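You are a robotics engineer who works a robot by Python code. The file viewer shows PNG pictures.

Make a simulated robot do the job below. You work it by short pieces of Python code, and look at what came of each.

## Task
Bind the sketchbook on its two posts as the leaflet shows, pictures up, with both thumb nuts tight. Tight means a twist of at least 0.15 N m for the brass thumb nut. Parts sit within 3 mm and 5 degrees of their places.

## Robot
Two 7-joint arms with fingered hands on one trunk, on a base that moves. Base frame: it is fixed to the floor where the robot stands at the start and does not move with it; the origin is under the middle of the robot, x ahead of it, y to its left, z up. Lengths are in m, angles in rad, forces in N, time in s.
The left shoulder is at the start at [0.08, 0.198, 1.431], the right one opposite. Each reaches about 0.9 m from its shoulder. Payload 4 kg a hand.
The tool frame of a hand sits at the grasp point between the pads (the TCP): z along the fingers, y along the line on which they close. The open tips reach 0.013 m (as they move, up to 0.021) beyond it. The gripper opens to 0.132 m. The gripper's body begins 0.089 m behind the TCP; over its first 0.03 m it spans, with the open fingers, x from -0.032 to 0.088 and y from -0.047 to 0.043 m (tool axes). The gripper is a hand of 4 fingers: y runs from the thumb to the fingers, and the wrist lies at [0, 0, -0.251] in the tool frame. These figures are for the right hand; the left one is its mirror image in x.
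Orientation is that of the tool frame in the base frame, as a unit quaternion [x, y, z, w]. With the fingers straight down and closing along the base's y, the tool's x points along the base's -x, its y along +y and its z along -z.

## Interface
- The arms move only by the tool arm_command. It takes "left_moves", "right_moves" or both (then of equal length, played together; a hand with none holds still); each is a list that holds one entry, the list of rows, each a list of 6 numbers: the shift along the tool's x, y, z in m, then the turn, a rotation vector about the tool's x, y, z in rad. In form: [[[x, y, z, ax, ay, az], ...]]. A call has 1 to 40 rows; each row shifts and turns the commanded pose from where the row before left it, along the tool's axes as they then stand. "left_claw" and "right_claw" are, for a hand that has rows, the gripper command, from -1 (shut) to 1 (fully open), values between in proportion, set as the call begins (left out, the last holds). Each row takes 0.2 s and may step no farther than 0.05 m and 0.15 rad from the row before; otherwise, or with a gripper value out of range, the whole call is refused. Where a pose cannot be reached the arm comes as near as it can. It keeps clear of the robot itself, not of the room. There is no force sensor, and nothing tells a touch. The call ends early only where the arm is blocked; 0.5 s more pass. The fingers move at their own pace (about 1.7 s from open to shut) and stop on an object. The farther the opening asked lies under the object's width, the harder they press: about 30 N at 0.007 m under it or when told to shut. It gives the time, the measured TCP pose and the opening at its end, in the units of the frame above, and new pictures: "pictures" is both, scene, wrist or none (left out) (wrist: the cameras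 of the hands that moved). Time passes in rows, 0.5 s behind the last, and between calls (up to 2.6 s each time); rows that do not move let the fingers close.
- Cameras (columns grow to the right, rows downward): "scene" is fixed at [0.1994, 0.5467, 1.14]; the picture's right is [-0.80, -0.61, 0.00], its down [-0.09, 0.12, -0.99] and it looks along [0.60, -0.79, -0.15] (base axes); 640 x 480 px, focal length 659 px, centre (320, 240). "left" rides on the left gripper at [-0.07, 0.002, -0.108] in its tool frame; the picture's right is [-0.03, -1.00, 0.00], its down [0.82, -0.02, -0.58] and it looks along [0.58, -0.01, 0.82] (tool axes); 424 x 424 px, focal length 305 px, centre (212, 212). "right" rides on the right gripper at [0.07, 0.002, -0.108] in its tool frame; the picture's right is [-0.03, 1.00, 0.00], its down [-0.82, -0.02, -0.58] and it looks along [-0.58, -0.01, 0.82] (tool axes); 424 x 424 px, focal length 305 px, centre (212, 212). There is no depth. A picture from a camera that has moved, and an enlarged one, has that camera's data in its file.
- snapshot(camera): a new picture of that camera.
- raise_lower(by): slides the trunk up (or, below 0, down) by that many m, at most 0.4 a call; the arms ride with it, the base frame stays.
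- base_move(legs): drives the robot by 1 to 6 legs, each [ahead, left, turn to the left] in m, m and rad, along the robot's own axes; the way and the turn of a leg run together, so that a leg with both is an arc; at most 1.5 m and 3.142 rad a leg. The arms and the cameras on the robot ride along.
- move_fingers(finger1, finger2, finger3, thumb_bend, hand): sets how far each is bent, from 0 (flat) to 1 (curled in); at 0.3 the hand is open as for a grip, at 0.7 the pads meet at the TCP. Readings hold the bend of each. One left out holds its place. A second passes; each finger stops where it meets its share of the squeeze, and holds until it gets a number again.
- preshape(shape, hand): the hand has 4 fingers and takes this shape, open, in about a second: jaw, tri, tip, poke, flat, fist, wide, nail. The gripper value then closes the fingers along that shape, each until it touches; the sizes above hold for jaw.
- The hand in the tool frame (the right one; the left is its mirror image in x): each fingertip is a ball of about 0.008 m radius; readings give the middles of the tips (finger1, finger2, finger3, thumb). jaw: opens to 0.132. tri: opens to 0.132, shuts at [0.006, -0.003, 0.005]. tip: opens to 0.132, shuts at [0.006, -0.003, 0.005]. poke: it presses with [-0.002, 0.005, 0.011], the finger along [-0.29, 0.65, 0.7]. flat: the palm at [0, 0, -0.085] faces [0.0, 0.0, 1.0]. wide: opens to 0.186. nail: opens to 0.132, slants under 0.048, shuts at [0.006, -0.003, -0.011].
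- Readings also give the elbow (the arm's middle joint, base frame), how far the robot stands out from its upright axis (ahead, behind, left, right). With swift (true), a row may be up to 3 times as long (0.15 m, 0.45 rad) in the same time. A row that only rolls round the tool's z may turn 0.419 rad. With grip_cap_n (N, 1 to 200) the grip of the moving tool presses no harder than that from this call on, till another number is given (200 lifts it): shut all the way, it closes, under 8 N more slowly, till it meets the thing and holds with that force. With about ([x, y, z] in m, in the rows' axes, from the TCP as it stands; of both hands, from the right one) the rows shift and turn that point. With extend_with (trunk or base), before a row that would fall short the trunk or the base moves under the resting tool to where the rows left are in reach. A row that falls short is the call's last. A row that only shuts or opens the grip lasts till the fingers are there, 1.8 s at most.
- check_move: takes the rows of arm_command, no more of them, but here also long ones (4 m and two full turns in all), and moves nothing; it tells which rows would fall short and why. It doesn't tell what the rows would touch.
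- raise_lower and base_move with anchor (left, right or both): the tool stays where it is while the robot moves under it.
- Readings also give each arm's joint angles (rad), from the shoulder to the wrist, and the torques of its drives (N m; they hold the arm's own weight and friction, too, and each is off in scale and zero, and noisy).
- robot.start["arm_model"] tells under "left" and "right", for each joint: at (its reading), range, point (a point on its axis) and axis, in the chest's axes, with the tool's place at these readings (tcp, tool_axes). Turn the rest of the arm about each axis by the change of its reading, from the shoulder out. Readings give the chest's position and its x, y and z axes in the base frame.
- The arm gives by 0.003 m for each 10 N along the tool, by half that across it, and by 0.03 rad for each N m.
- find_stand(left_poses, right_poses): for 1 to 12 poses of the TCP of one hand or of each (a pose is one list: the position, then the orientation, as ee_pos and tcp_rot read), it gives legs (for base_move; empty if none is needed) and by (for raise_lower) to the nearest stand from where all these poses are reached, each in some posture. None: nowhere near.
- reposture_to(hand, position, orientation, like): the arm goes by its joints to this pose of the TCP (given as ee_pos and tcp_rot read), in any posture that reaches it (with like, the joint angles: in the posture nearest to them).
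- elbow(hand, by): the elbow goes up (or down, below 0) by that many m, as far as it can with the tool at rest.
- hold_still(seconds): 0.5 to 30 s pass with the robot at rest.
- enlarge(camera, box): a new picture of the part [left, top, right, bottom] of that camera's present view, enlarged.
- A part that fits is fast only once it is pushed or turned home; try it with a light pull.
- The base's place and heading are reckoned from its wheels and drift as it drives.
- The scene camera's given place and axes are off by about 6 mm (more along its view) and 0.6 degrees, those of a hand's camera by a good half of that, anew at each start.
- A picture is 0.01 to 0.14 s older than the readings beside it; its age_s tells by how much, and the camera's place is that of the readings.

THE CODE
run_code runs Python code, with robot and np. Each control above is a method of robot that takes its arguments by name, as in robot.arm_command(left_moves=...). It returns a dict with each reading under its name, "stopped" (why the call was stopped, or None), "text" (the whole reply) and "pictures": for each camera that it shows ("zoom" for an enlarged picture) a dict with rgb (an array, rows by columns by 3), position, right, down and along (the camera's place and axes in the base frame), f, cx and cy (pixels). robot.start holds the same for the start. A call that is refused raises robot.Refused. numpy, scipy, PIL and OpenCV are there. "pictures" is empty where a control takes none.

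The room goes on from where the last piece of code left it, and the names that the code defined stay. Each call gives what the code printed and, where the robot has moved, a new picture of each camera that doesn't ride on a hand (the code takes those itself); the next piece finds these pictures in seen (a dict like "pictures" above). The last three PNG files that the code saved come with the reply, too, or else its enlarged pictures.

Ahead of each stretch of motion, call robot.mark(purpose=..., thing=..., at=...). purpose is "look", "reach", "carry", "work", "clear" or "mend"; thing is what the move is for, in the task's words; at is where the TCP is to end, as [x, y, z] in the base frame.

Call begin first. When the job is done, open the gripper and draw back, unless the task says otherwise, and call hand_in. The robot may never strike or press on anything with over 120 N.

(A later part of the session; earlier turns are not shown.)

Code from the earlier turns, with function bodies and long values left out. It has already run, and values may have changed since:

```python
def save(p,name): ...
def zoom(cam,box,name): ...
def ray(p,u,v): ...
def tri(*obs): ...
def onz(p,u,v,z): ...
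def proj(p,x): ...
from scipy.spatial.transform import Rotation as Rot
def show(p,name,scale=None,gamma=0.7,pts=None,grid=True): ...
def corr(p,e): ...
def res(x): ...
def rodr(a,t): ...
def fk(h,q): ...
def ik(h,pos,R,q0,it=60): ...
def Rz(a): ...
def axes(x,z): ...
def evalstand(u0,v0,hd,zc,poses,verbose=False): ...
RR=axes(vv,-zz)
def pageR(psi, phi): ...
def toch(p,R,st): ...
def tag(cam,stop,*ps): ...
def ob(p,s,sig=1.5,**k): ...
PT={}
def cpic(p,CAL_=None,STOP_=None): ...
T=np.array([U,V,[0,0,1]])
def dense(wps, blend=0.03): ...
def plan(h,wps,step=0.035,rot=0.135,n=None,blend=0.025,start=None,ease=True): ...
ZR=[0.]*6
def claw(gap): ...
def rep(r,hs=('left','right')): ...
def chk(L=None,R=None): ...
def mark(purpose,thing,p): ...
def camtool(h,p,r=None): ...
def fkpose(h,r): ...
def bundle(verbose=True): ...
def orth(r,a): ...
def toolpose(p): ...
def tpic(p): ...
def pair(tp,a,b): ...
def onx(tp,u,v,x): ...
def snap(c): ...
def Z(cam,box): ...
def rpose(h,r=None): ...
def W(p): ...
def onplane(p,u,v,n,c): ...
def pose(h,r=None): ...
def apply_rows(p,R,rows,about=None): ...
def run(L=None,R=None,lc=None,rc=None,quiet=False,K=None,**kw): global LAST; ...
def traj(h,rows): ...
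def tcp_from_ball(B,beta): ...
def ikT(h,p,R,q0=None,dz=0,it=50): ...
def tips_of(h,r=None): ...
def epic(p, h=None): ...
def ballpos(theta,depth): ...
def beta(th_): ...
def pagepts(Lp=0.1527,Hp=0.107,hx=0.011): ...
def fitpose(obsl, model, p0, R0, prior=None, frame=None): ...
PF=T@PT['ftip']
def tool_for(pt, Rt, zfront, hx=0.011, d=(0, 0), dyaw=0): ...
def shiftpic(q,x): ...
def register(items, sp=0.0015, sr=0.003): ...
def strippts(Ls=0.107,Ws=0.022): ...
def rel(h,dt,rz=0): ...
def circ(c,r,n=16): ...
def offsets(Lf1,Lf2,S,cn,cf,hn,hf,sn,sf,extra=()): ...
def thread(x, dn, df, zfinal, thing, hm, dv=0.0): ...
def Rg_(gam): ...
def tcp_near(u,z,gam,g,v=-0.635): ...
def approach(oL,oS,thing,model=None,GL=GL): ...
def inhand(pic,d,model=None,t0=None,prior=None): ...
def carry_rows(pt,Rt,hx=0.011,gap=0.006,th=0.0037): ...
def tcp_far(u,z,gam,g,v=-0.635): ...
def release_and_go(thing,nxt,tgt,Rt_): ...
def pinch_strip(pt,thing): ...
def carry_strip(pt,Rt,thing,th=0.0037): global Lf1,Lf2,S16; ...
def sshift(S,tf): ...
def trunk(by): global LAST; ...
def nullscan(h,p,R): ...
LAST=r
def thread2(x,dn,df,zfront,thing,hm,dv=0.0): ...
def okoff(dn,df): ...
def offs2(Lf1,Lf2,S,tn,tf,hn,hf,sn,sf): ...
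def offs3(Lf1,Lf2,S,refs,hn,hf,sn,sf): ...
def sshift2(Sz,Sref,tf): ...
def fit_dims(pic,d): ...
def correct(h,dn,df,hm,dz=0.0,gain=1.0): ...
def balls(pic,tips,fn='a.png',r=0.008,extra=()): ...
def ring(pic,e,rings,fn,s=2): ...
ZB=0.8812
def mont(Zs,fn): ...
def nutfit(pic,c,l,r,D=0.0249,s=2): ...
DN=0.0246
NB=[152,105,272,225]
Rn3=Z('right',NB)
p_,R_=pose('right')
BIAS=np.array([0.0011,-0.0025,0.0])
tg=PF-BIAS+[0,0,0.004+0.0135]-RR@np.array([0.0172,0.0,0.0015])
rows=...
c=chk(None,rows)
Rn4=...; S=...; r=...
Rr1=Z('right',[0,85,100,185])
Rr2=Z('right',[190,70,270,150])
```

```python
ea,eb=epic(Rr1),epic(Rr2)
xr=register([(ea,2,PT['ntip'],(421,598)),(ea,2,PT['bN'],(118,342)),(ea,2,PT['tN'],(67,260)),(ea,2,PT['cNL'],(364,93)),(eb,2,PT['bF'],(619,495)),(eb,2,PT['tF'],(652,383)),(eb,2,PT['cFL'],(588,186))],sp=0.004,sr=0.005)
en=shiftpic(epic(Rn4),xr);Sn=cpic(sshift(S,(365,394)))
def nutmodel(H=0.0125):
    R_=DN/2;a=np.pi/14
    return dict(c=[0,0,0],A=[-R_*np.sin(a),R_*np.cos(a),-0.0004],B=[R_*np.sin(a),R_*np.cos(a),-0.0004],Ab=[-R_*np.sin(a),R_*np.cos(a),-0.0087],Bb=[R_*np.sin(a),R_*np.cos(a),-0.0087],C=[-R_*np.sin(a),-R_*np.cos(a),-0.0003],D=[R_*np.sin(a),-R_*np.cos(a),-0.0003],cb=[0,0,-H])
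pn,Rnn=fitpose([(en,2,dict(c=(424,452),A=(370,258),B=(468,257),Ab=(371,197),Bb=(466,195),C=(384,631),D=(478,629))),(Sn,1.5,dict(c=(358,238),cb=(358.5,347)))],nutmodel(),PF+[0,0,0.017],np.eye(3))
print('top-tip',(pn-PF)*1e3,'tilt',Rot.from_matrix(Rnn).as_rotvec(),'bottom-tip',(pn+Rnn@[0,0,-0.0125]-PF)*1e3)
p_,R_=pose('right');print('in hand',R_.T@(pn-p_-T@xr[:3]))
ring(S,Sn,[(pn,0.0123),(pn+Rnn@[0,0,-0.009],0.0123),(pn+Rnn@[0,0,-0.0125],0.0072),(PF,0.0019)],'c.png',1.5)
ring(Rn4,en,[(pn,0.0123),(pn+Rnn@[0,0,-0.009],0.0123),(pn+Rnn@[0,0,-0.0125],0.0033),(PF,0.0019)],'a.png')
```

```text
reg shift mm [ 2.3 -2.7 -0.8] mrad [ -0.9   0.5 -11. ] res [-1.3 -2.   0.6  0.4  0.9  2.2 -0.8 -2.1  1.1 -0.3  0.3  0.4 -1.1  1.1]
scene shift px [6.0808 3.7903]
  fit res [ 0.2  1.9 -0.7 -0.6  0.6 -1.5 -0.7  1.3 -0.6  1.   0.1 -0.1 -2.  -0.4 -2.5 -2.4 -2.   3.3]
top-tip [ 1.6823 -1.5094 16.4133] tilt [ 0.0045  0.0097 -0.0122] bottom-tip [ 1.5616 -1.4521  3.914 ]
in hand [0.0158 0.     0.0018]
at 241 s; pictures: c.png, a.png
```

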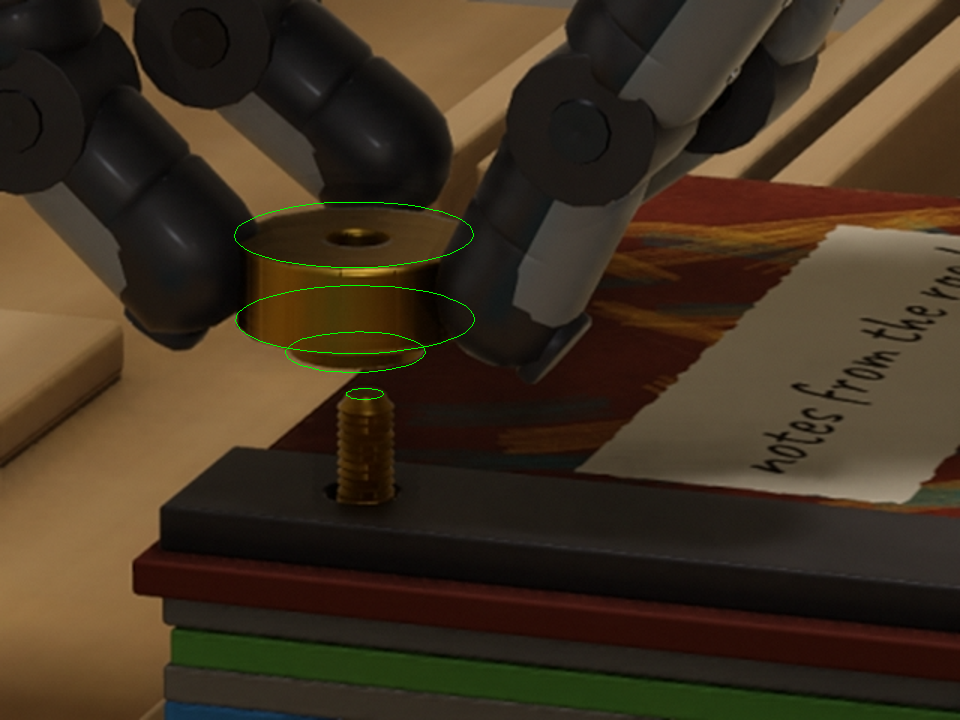

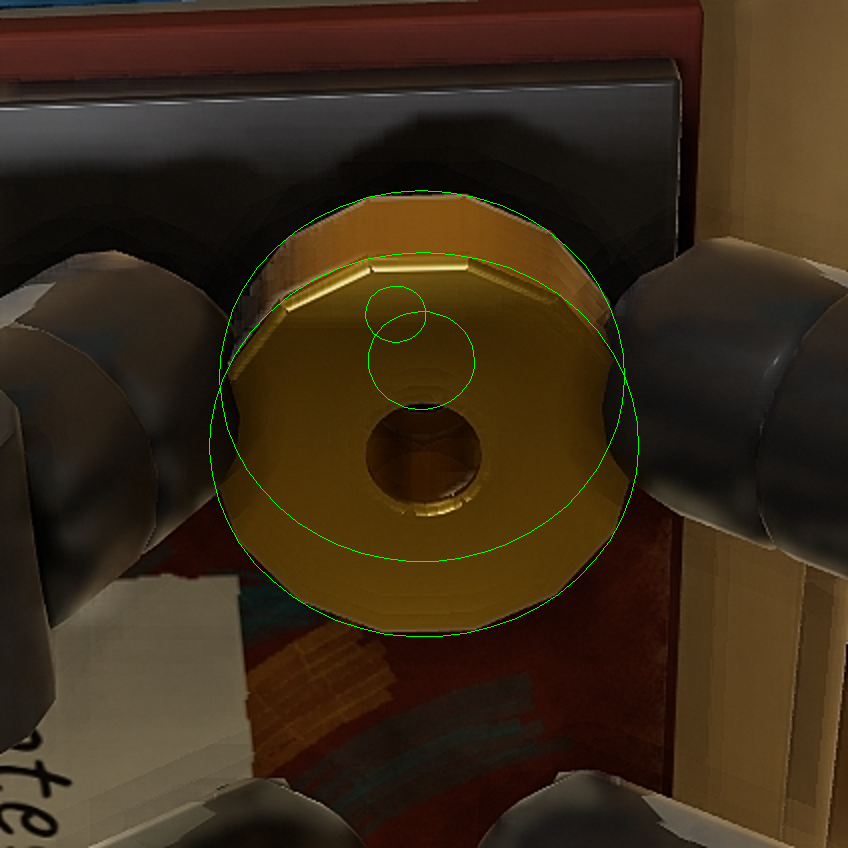

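```python
p_,R_=pose('right')
r=run(None,plan('right',[(p_+[-0.0013,0.0012,-0.002],R_)],ease=False))
Rn4=Z('right',NB);show(Rn4,'a.png');Rr1=Z('right',[0,85,100,185]);show(Rr1,'b.png');S=Z('scene',[270,300,350,360]);show(S,'c.png')
```

```text
t 241.7 stopped None chest z 1.3807
  right est [ 0.6275 -0.303   0.909 ] read-cmd mm [ 0.4  0.3 -1. ] mrad [ 4. -2. -2.] fk-cmd [-2.   2.  -1.2] gap 0.0176 q [-0.67 -0.17  0.74  1.34  2.2   2.45  2.66]
at 242 s; pictures: scene, a.png, b.png, c.png
```

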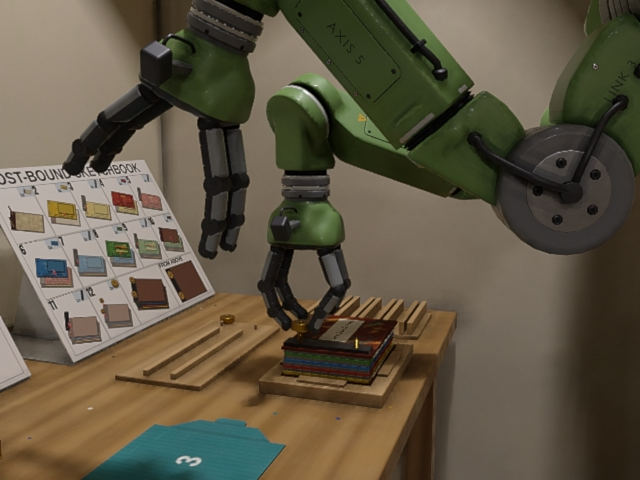

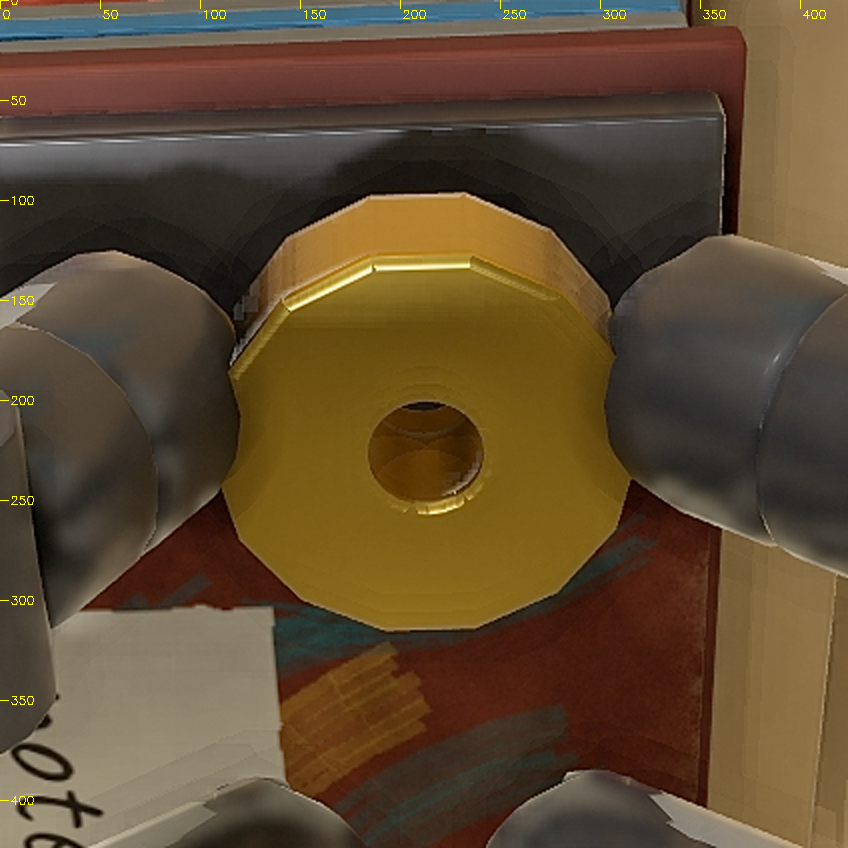

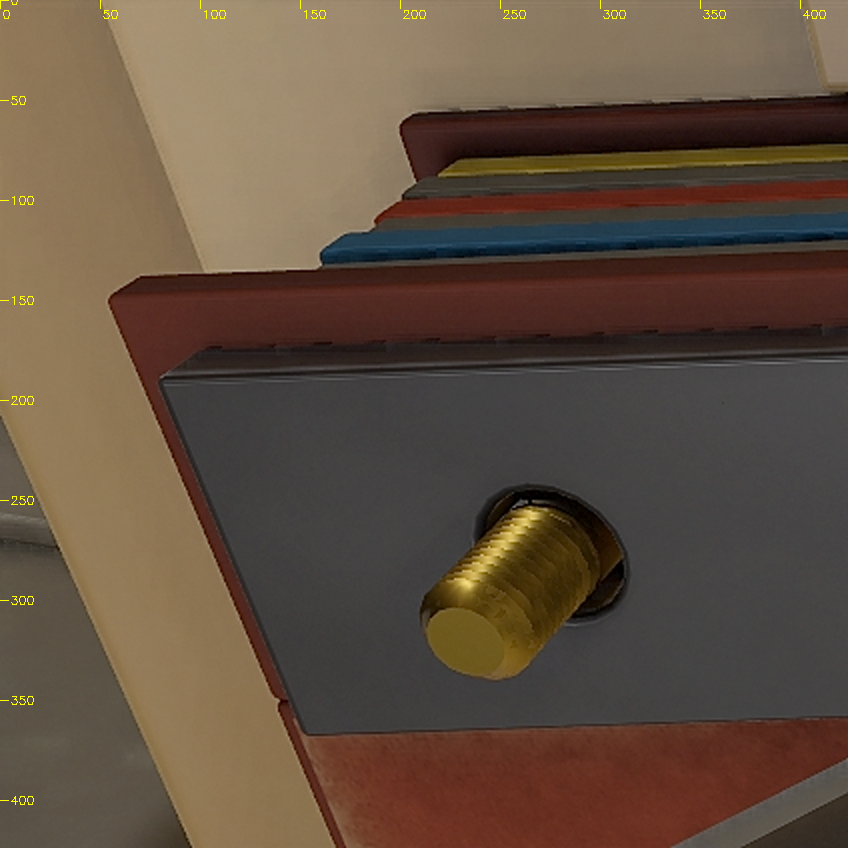

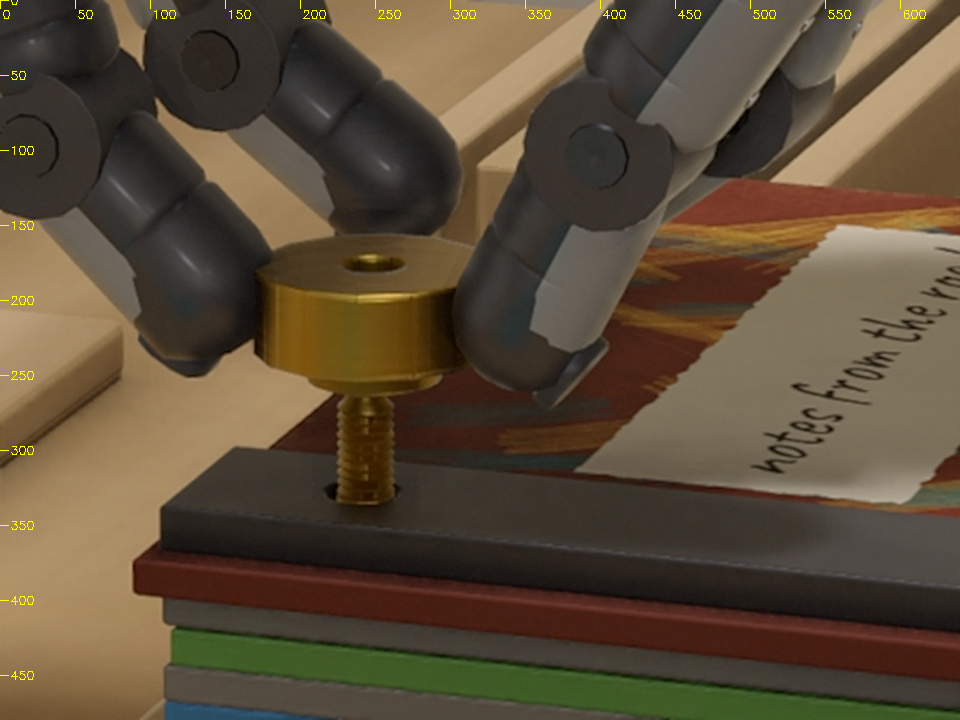

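```python
def nutoff(Rn,Rr,S,refs,cn,cs,post,tip):
    e=[epic(Rn),epic(Rr)]
    xr=register([(e[i],2,PT[k],uv) for i,k,uv in refs],sp=0.004,sr=0.008)
    en=shiftpic(e[0],xr);q=dict(S);X=T.T@post;d=np.array(tip)/1.5-proj(cpic(S),X);q['cx']=S['cx']+d[0];q['cy']=S['cy']+d[1]
    a=tri((en,cn[0]/2,cn[1]/2),(cpic(q),cs[0]/1.5,cs[1]/1.5));pn=T@a[0]
    p_,R_=pose('right');nh=R_.T@(pn-p_-T@xr[:3])
    print('nut top - tip',((pn-post)*1e3).round(1),a[1],'in hand',nh);return pn-post,nh,xr
dn_,nh,xr=nutoff(Rn4,Rr1,S,[(1,'ntip',(464,641)),(1,'bN',(160,381)),(1,'tN',(108,300)),(1,'cNL',(399,125)),(0,'bF',(725,116)),(0,'tF',(747,44))],(426,451),(374.5,263.5),PF,(365,394))
print(LAST['right_joint torques'],LAST['right_joint angles'])
for rows,kw in (([[0,0,0.0001,0,0,0.41]]*14,dict(about=[0.016,0,0])),([[0,0,0,0,0,0.41]]*13,dict(about=[0.016,0,0]))):
    try: print(robot.check_move(right_moves=[rows],**kw)['text'][:300])
    except Exception as ex: print('refused',ex)
```

```text
reg shift mm [ 0.4 -2.7 -0.2] mrad [ 2.6 -1.2 -8.3] res [-0.8 -2.4  0.3  0.9  0.7  1.7 -0.9 -1.   0.8  1.  -0.2 -0.1]
nut top - tip [-1.   0.2 14. ] [0.0001, 0.0001] in hand [0.0162 0.0004 0.0026]
[0.31, 8.78, 10.24, 6.73, -0.01, 0.06, 0.05] [-0.668, -0.171, 0.738, 1.339, 2.196, 2.449, 2.663]
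right hand would fall short: row 2, 3, 4, 5, 6, 7, 8, 9, 10 (row 2: joint 7 at its end (1 is at the shoulder); short by 0.003 m and 0.227 rad; another posture of the arm reaches the last pose; with extend_with the robot looks for a place from which the rows are in reach)
right fingertips at the last
right hand would fall short: row 2, 3, 4, 5, 6, 7, 8, 9, 10 (row 2: joint 7 at its end (1 is at the shoulder); short by 0.003 m and 0.227 rad; another posture of the arm reaches the last pose; with extend_with the robot looks for a place from which the rows are in reach)
right fingertips at the last
at 242 s; pictures: scene
```

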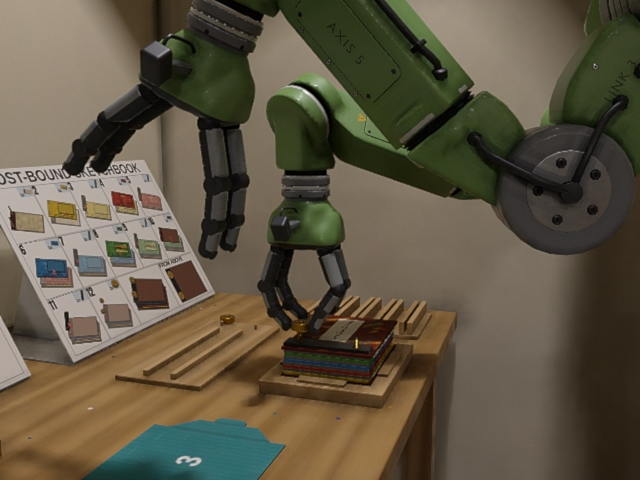

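```python
AB=[0.0162,0.0003,0]
def roll_rows(total,dz=0.0,first=0.6,last=0.5,mx=0.415):
    n=int(np.ceil(abs(total)/mx+(1-first)+(1-last)));w=np.ones(n);w[0]=first;w[-1]=last;w=w/w.sum()
    return [[0,0,float(dz*a),0,0,float(total*a)] for a in w]
rows=roll_rows(-5.42,0)
rows=[[0,0.0003,-0.002,0,0,0]]+rows
c=robot.check_move(right_moves=[rows],about=AB);print(c['text'][:300],len(rows))
if 'every row is in reach' in c['text']:
    mark('carry','first brass thumb nut',PF+[0,0,0.018])
    r=run(None,rows,about=AB);print(r["right joints allow a turn about the tool's z of"] if "right joints allow a turn about the tool's z of" in r else None,r['right_fingertips'])
    Rn4=Z('right',NB);show(Rn4,'a.png');Rn5=snap('right');show(Rn5,'b.png');S=Z('scene',[270,300,350,360]);show(S,'c.png')
```

```text
every row is in reach
right fingertips at the last pose, as now bent (base frame): [[0.703, -0.077, 0.905], [0.678, -0.104, 0.907], [0.659, -0.093, 0.907], [0.672, -0.059, 0.905]] 15
Traceback (most recent call last):
  File "code172", line 10, in <module>
    r=run(None,rows,about=AB);print(r["right joints allow a turn about the tool's z of"] if "right joints allow a turn about the tool's z of" in r else None,r['right_fingertips'])
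  File "code28", line 24, in run
    r=robot.arm_command(**a);LAST=r
Refused: row 2 steps farther than a row can; nothing moved
at 242 s; pictures: scene
```

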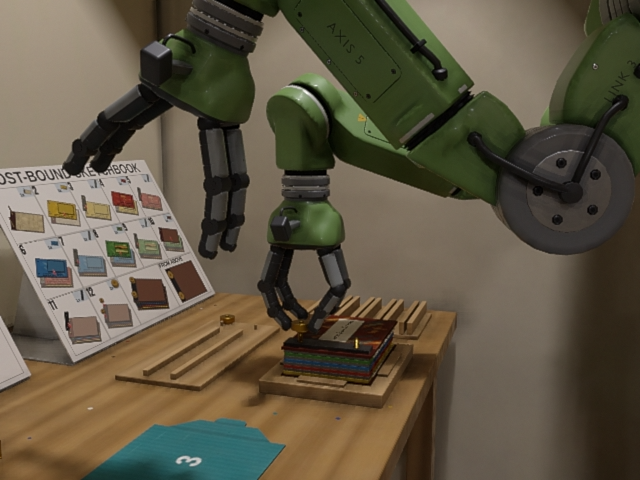

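```python
rows=[[0,0.0003,-0.002,0,0,0]]+roll_rows(-5.42,0,mx=0.40)
mark('carry','first brass thumb nut',PF+[0,0,0.018])
r=run(None,rows,about=AB,swift=True);print(r.get("right joints allow a turn about the tool's z of"),r['right_fingertips'])
Rn4=Z('right',NB);show(Rn4,'a.png');Rn5=snap('right');show(Rn5,'b.png');S=Z('scene',[270,300,350,360]);show(S,'c.png')
```

```text
t 245.4 stopped None chest z 1.3832
  right est [ 0.6155 -0.2971  0.9108] read-cmd mm [-0.5  0.1 -0.8] mrad [ 2. -3. -2.] fk-cmd [-2.6  0.7 -1.5] gap 0.016 q [-0.7  -0.5   1.43  0.74  2.45  2.06 -2.48]
[5.934, -0.524] [[0.017, 0.0168, 0.005], [-0.0177, 0.0055, 0.0009], [-0.0185, -0.0064, 0.0011], [0.0182, -0.0175, 0.0047]]
at 245 s; pictures: scene, a.png, b.png, c.png
```

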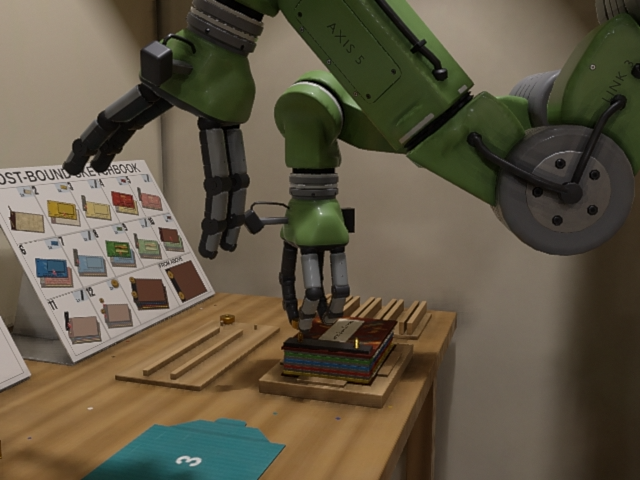

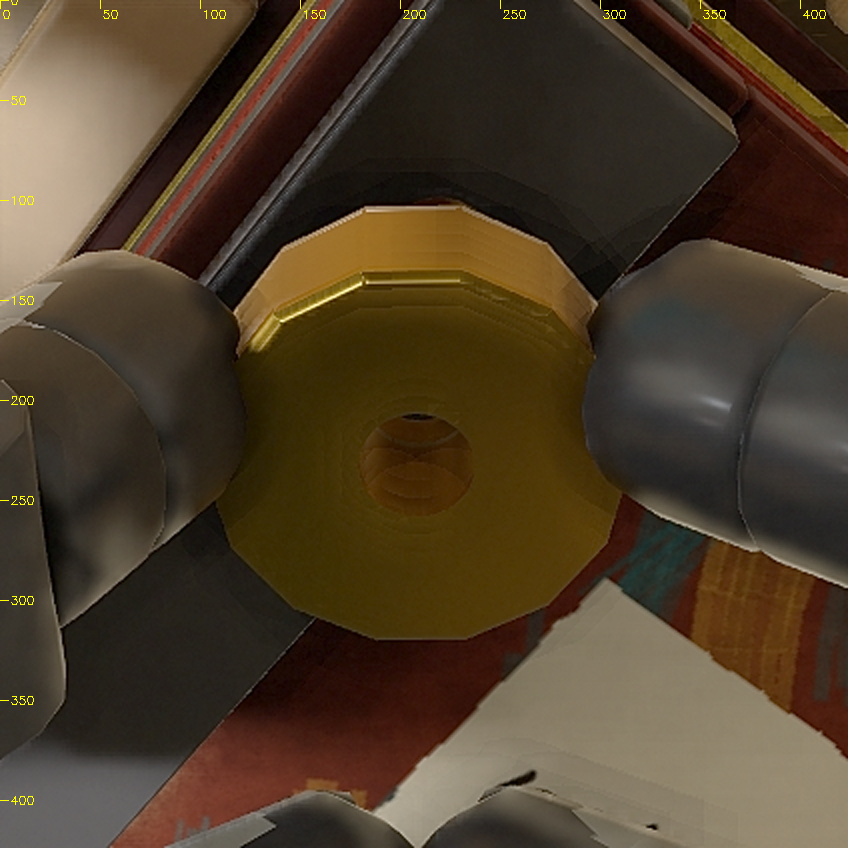

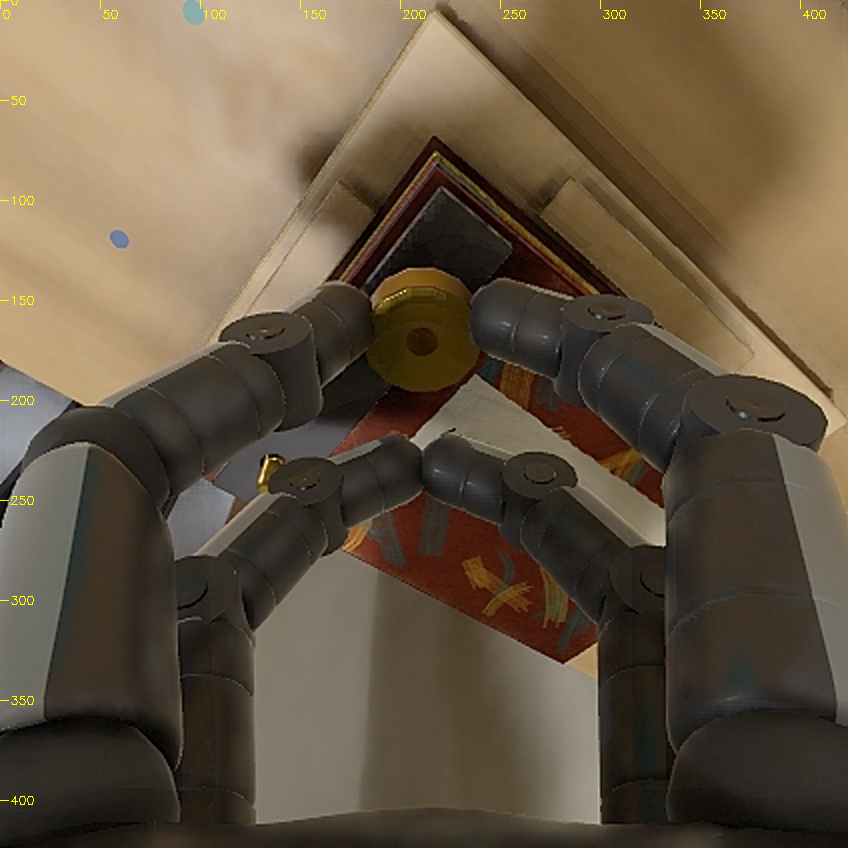

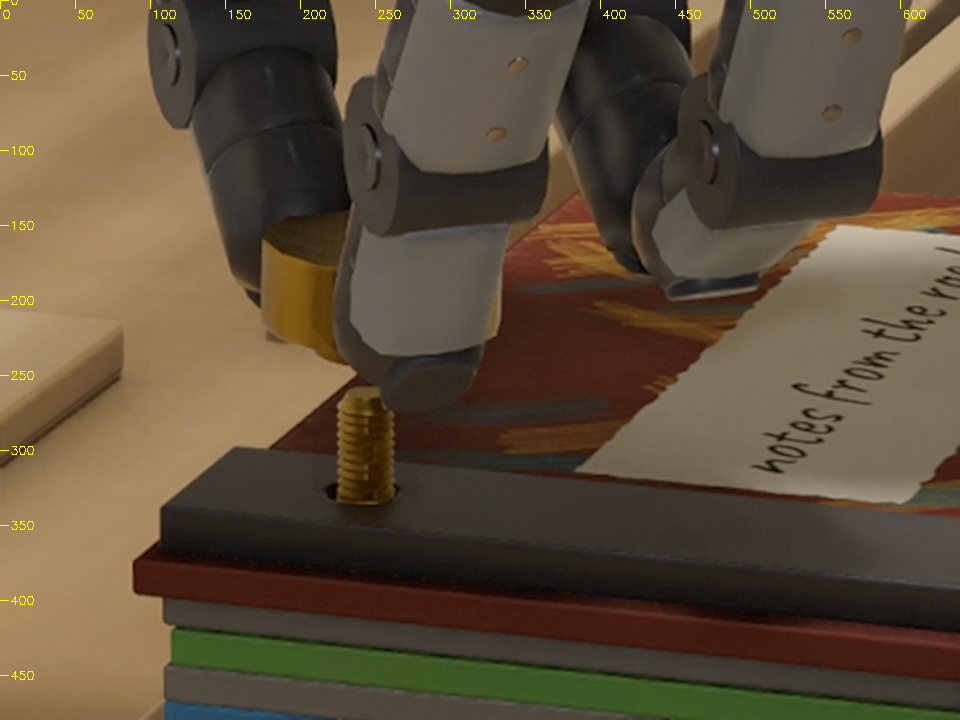

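```python
Rr1=Z('right',[175,58,275,158]);show(Rr1,'a.png');Rr2=Z('right',[95,200,175,280]);show(Rr2,'b.png')
```

```text
at 245 s; pictures: a.png, b.png
```

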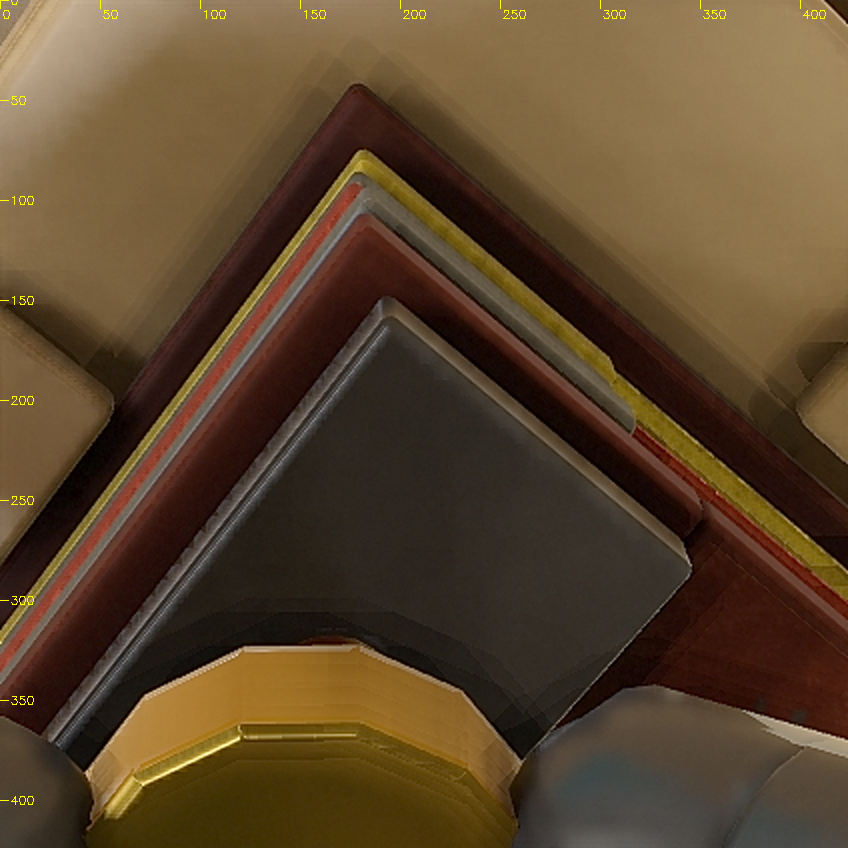

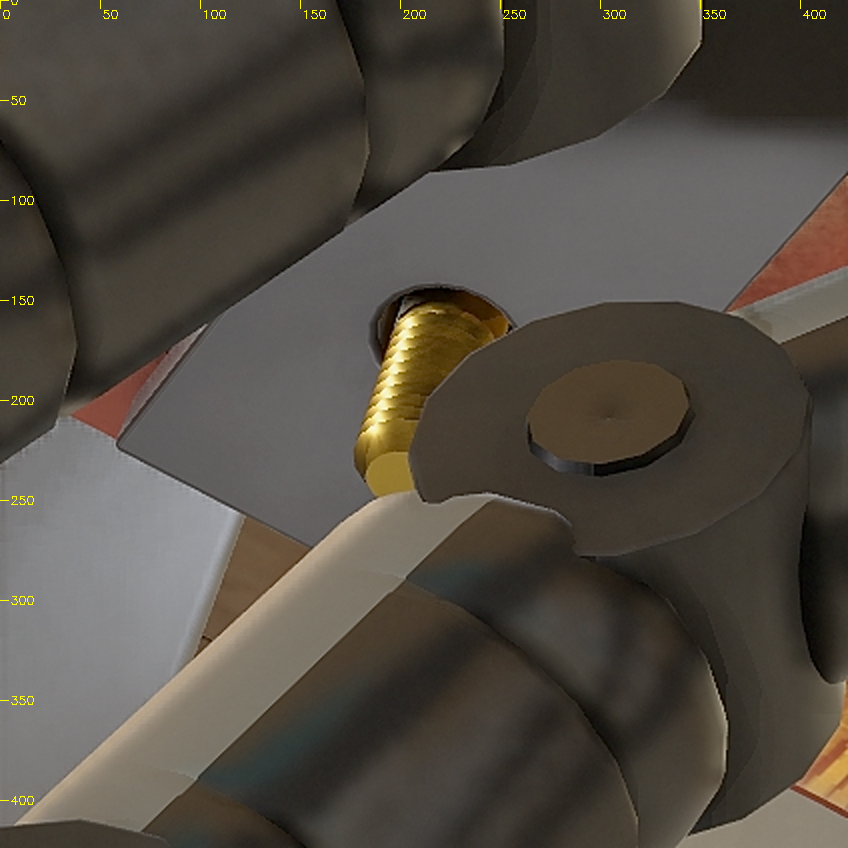

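```python
PT['bF2']=PT['bF']+T.T@np.array([0,-0.022,0]);PT['bN2']=PT['bN']+T.T@np.array([0,-0.022,0])
ea,eb=epic(Rr1),epic(Rr2)
xr=register([(ea,2,PT['bF'],(390,317)),(ea,2,PT['bF2'],(692,568)),(ea,2,PT['tF'],(368,228)),(ea,2,PT['cFL'],(358,93)),(eb,2,PT['ntip'],(402,479)),(eb,2,PT['bN'],(115,444))],sp=0.004,sr=0.008)
en=shiftpic(epic(Rn4),xr);Sn=cpic(sshift(S,(365,394)))
p_,R_=pose('right');R0=R_@RR.T
pn,Rnn=fitpose([(en,2,dict(c=(416,465),A=(364,273),B=(463,272),Ab=(366,208),Bb=(461,206),C=(375,638),D=(468,639))),(Sn,1.5,dict(c=(382,243)))],nutmodel(),PF+[0,0,0.017],R0)
print('top-tip',(pn-PF)*1e3,'tilt',Rnn[:,2],'bottom-tip',(pn+Rnn@[0,0,-0.012]-PF)*1e3)
print('in hand',R_.T@(pn-p_-T@xr[:3]))
ring(S,Sn,[(pn,0.0123),(pn+Rnn@[0,0,-0.009],0.0123),(pn+Rnn@[0,0,-0.012],0.0072),(PF,0.0019)],'c.png',1.5)
ring(Rn4,en,[(pn,0.0123),(pn+Rnn@[0,0,-0.009],0.0123),(pn+Rnn@[0,0,-0.012],0.0033),(PF,0.0019),(PF-[0,0,0.011],0.0038)],'a.png')
```

```text
reg shift mm [ 0.2 -2.2  0.9] mrad [-2.9 -5.7 -7.8] res [ 0.7 -0.5  3.5  2.6 -2.2 -1.3 -1.8  0.7 -1.9 -1.9  1.6  0.7]
scene shift px [6.0808 3.7903]
  fit res [ 0.6  0.5 -0.3 -0.9 -0.1 -1.2  0.3  1.6 -0.   1.8  0.8 -1.1 -1.3 -2.3  1.3 -1.5]
top-tip [-2.0165 -0.2507 16.4118] tilt [-0.0299 -0.0098  0.9995] bottom-tip [-1.6579 -0.1328  4.4177]
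in hand [0.015  0.0005 0.0031]
at 245 s; pictures: c.png, a.png
```

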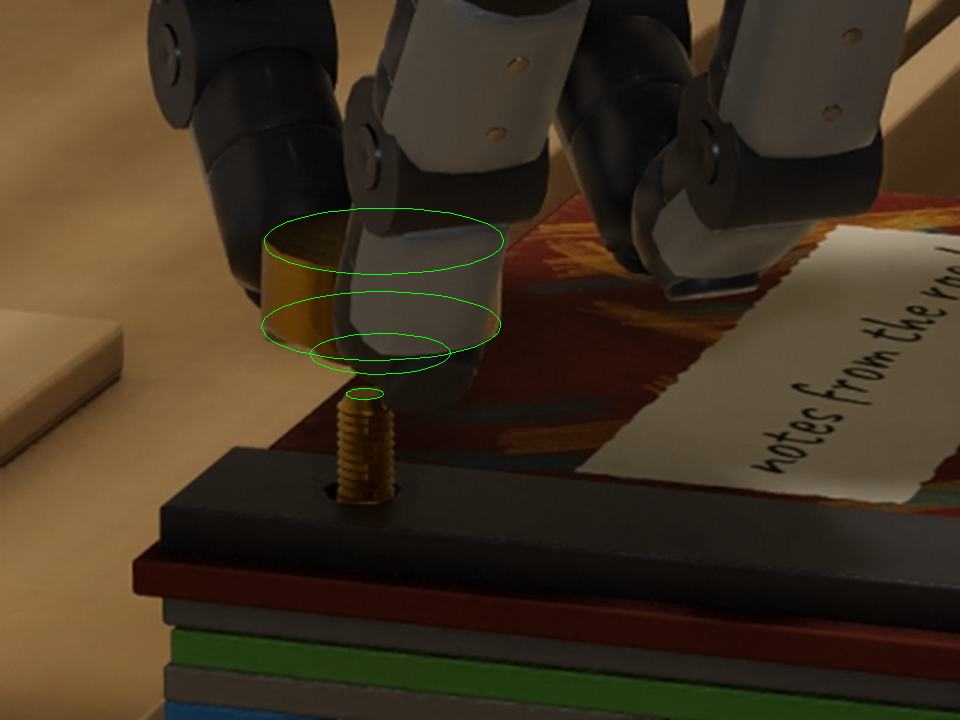

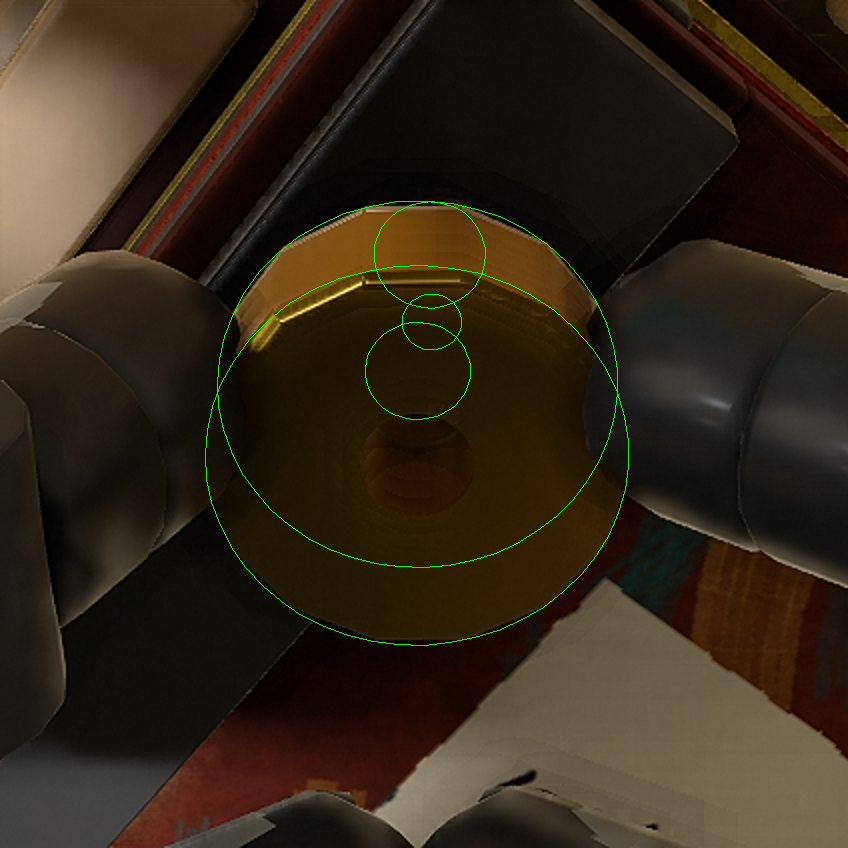

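```python
p_,R_=pose('right')
r=run(None,plan('right',[(p_+[0.0011,0.0,-0.0026],R_)],ease=False))
Rn4=Z('right',NB);show(Rn4,'a.png');Rr1=Z('right',[175,58,275,158]);show(Rr1,'b.png');S=Z('scene',[270,300,350,360]);show(S,'c.png')
```

```text
t 246.0 stopped None chest z 1.3832
  right est [ 0.6164 -0.2971  0.9081] read-cmd mm [-0.9 -0.1 -0.4] mrad [ 1. -0. -2.] fk-cmd [-2.3  0.2  0.4] gap 0.0175 q [-0.69 -0.49  1.43  0.74  2.45  2.05 -2.48]
at 246 s; pictures: scene, a.png, b.png, c.png
```

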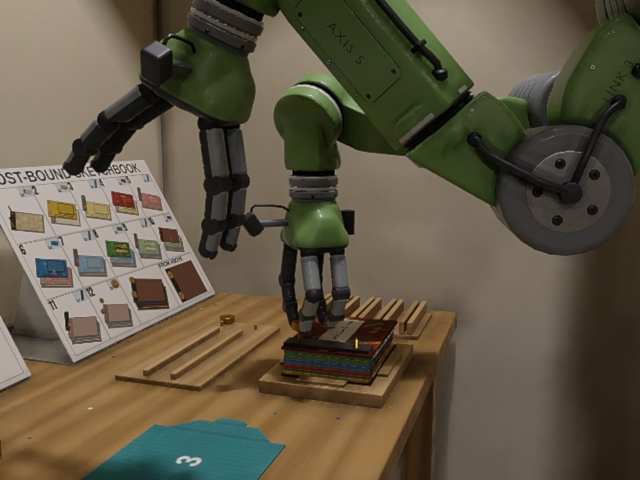

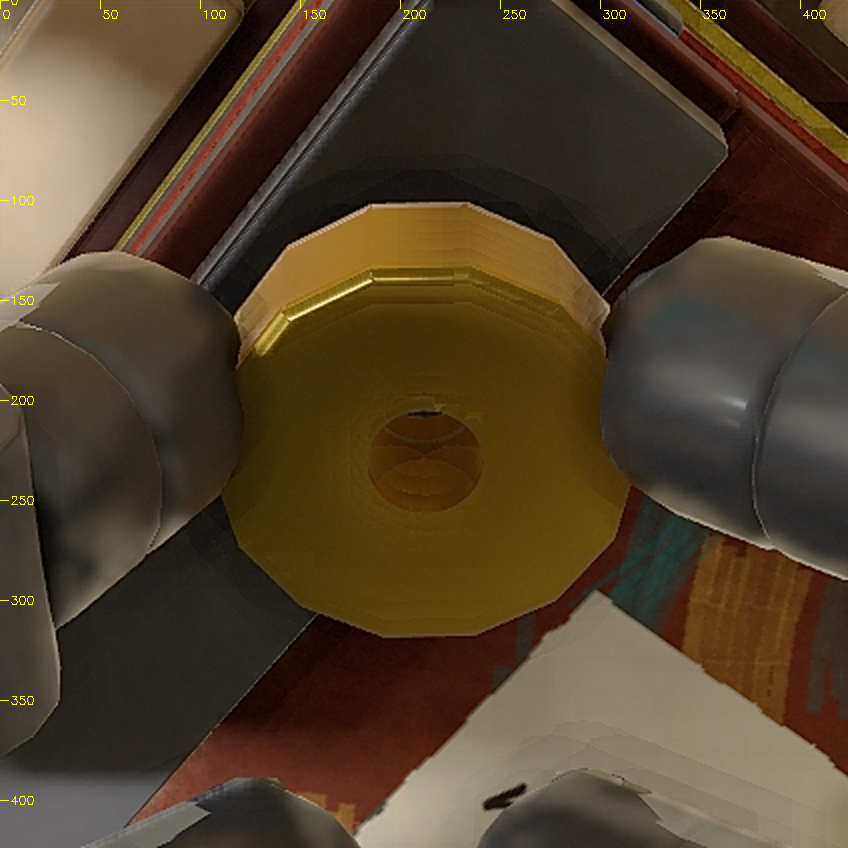

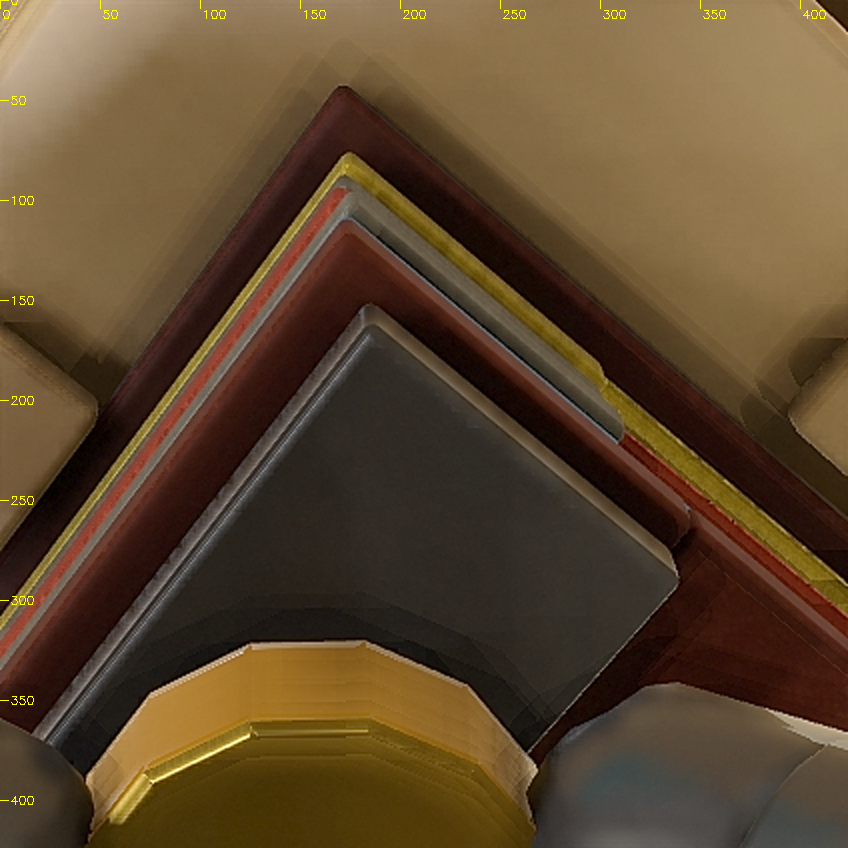

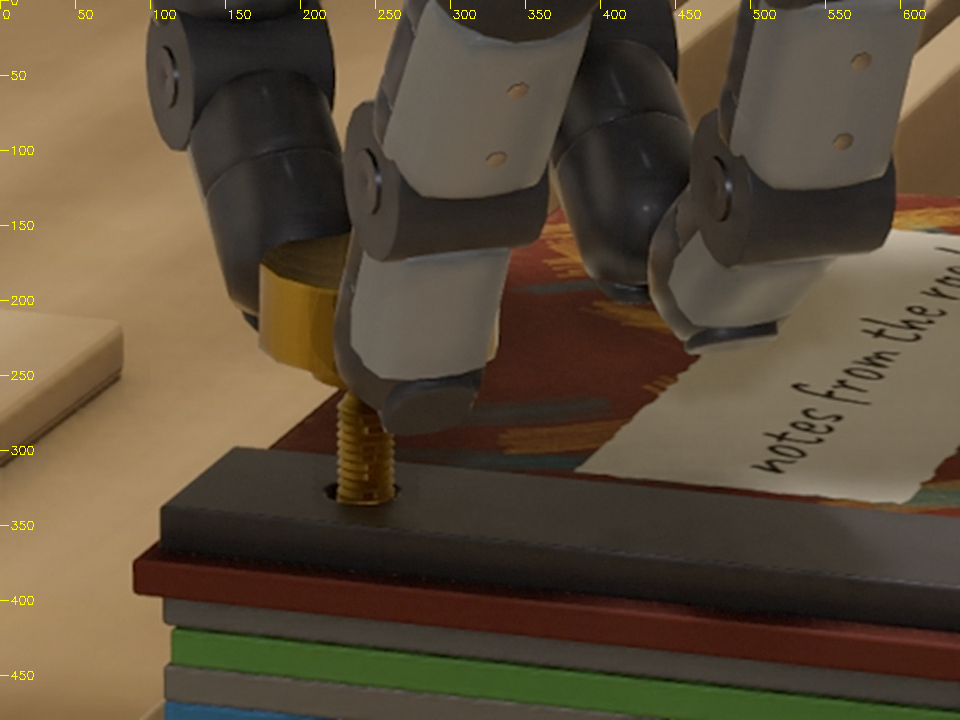

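```python
ea=epic(Rr1)
xr=register([(ea,2,PT['bF'],(374,326)),(ea,2,PT['bF2'],(679,579)),(ea,2,PT['tF'],(351,234)),(ea,2,PT['cFL'],(344,95))],sp=0.004,sr=0.005)
en=shiftpic(epic(Rn4),xr);Sn=cpic(sshift(S,(365,394)))
p_,R_=pose('right');R0=R_@RR.T
pn,Rnn=fitpose([(en,2,dict(c=(425,461),A=(372,269),B=(471,267),Ab=(372,205),Bb=(468,203),C=(384,636),D=(477,635))),(Sn,1.5,dict(c=(380,267)))],nutmodel(),PF+[0,0,0.017],R0)
print('top-tip',(pn-PF)*1e3,'tilt',Rnn[:,2],'bottom-tip',(pn+Rnn@[0,0,-0.012]-PF)*1e3)
print('in hand',R_.T@(pn-p_-T@xr[:3]))
```

```text
reg shift mm [ 1.3 -2.   4.2] mrad [-4.1  2.6 -0.5] res [ 0.6 -1.1  0.3  0.9 -1.1 -0.5  0.3  1.1]
scene shift px [6.0808 3.7903]
  fit res [ 0.4 -1.4  0.6 -1.5 -0.9 -1.7  1.4  4.4 -1.1  4.3  1.3 -3.8 -1.8 -4.3  3.1 -4. ]
top-tip [-1.4909 -1.9105 13.7575] tilt [0.0161 0.0112 0.9998] bottom-tip [-1.6844 -2.0449  1.7598]
in hand [0.0127 0.0009 0.0063]
at 246 s; pictures: none, as the robot has not moved
```

```python
Rr2=Z('right',[95,200,175,280]);show(Rr2,'b.png')
```

```text
at 246 s; pictures: b.png
```

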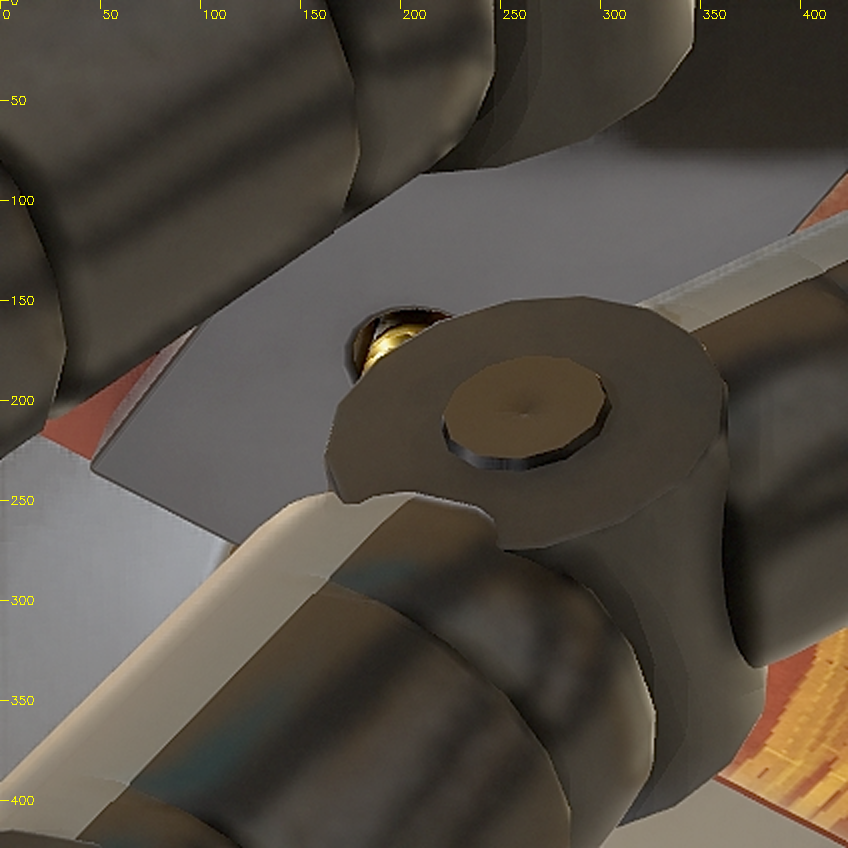

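```python
ea,eb=epic(Rr1),epic(Rr2)
xr=register([(ea,2,PT['bF'],(374,326)),(ea,2,PT['tF'],(351,234)),(ea,2,PT['cFL'],(344,95)),(eb,2,PT['bN'],(89,467))],sp=0.004,sr=0.005)
print('bar other corner',T@onz(shiftpic(ea,xr),679/2,579/2,ZB),T@PT['bF2'])
en=shiftpic(epic(Rn4),xr)
pn,Rnn=fitpose([(en,2,dict(c=(425,461),A=(372,269),B=(471,267),Ab=(372,205),Bb=(468,203),C=(384,636),D=(477,635))),(Sn,1.5,dict(c=(380,267)))],nutmodel(),PF+[0,0,0.017],R0)
print('top-tip',(pn-PF)*1e3,'tilt',Rnn[:,2],'bottom-tip',(pn+Rnn@[0,0,-0.012]-PF)*1e3)
print('in hand',R_.T@(pn-p_-T@xr[:3]))
PT['bF2']=onz(shiftpic(ea,xr),679/2,579/2,ZB)
```

```text
reg shift mm [ 0.5 -3.   0.6] mrad [-2.4  0.6 -5.6] res [ 1.2  0.1 -1.  -0.3  0.3  0.6 -0.5 -0.3]
bar other corner [ 0.6483 -0.3005  0.8812] [ 0.6483 -0.3013  0.8812]
  fit res [ 0.4  0.7 -0.3 -0.7 -0.1 -0.9  0.6  1.9 -0.4  1.8  0.8 -1.4 -1.3 -1.9 -0.2 -0.9]
top-tip [-1.1107 -1.476  13.3503] tilt [-0.013  -0.0123  0.9998] bottom-tip [-0.9542 -1.3288  1.3522]
in hand [0.0145 0.0006 0.0031]
at 246 s; pictures: none, as the robot has not moved
```

```python
p_,R_=pose('right');q=p_+[0.0008,0.001,0]
rows=plan('right',[(q,R_)],ease=False);rows+=[[0,0,0.0013,0,0,0]]*3
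r=run(None,rows);print(r['right_fingertips'],r['right_joint torques'])
Rn4=Z('right',NB);show(Rn4,'a.png');Rr1=Z('right',[175,58,275,158]);Rr2=Z('right',[95,200,175,280]);S=Z('scene',[270,300,350,360]);show(S,'c.png');show(Rr1,'b.png')
```

```text
t 247.2 stopped None chest z 1.3832
  right est [ 0.6172 -0.2959  0.9043] read-cmd mm [-0.   0.8  0.5] mrad [ 1. -0. -1.] fk-cmd [-1.5  1.2 -0.2] gap 0.0176 q [-0.7  -0.48  1.41  0.73  2.46  2.04 -2.46]
[[0.0179, 0.0182, 0.0057], [-0.0184, 0.0107, 0.003], [-0.0189, -0.0111, 0.0028], [0.0182, -0.0175, 0.0047]] [-0.19, 7.51, 11.75, 6.83, 0.03, 0.05, 0.05]
at 247 s; pictures: scene, a.png, c.png, b.png
```

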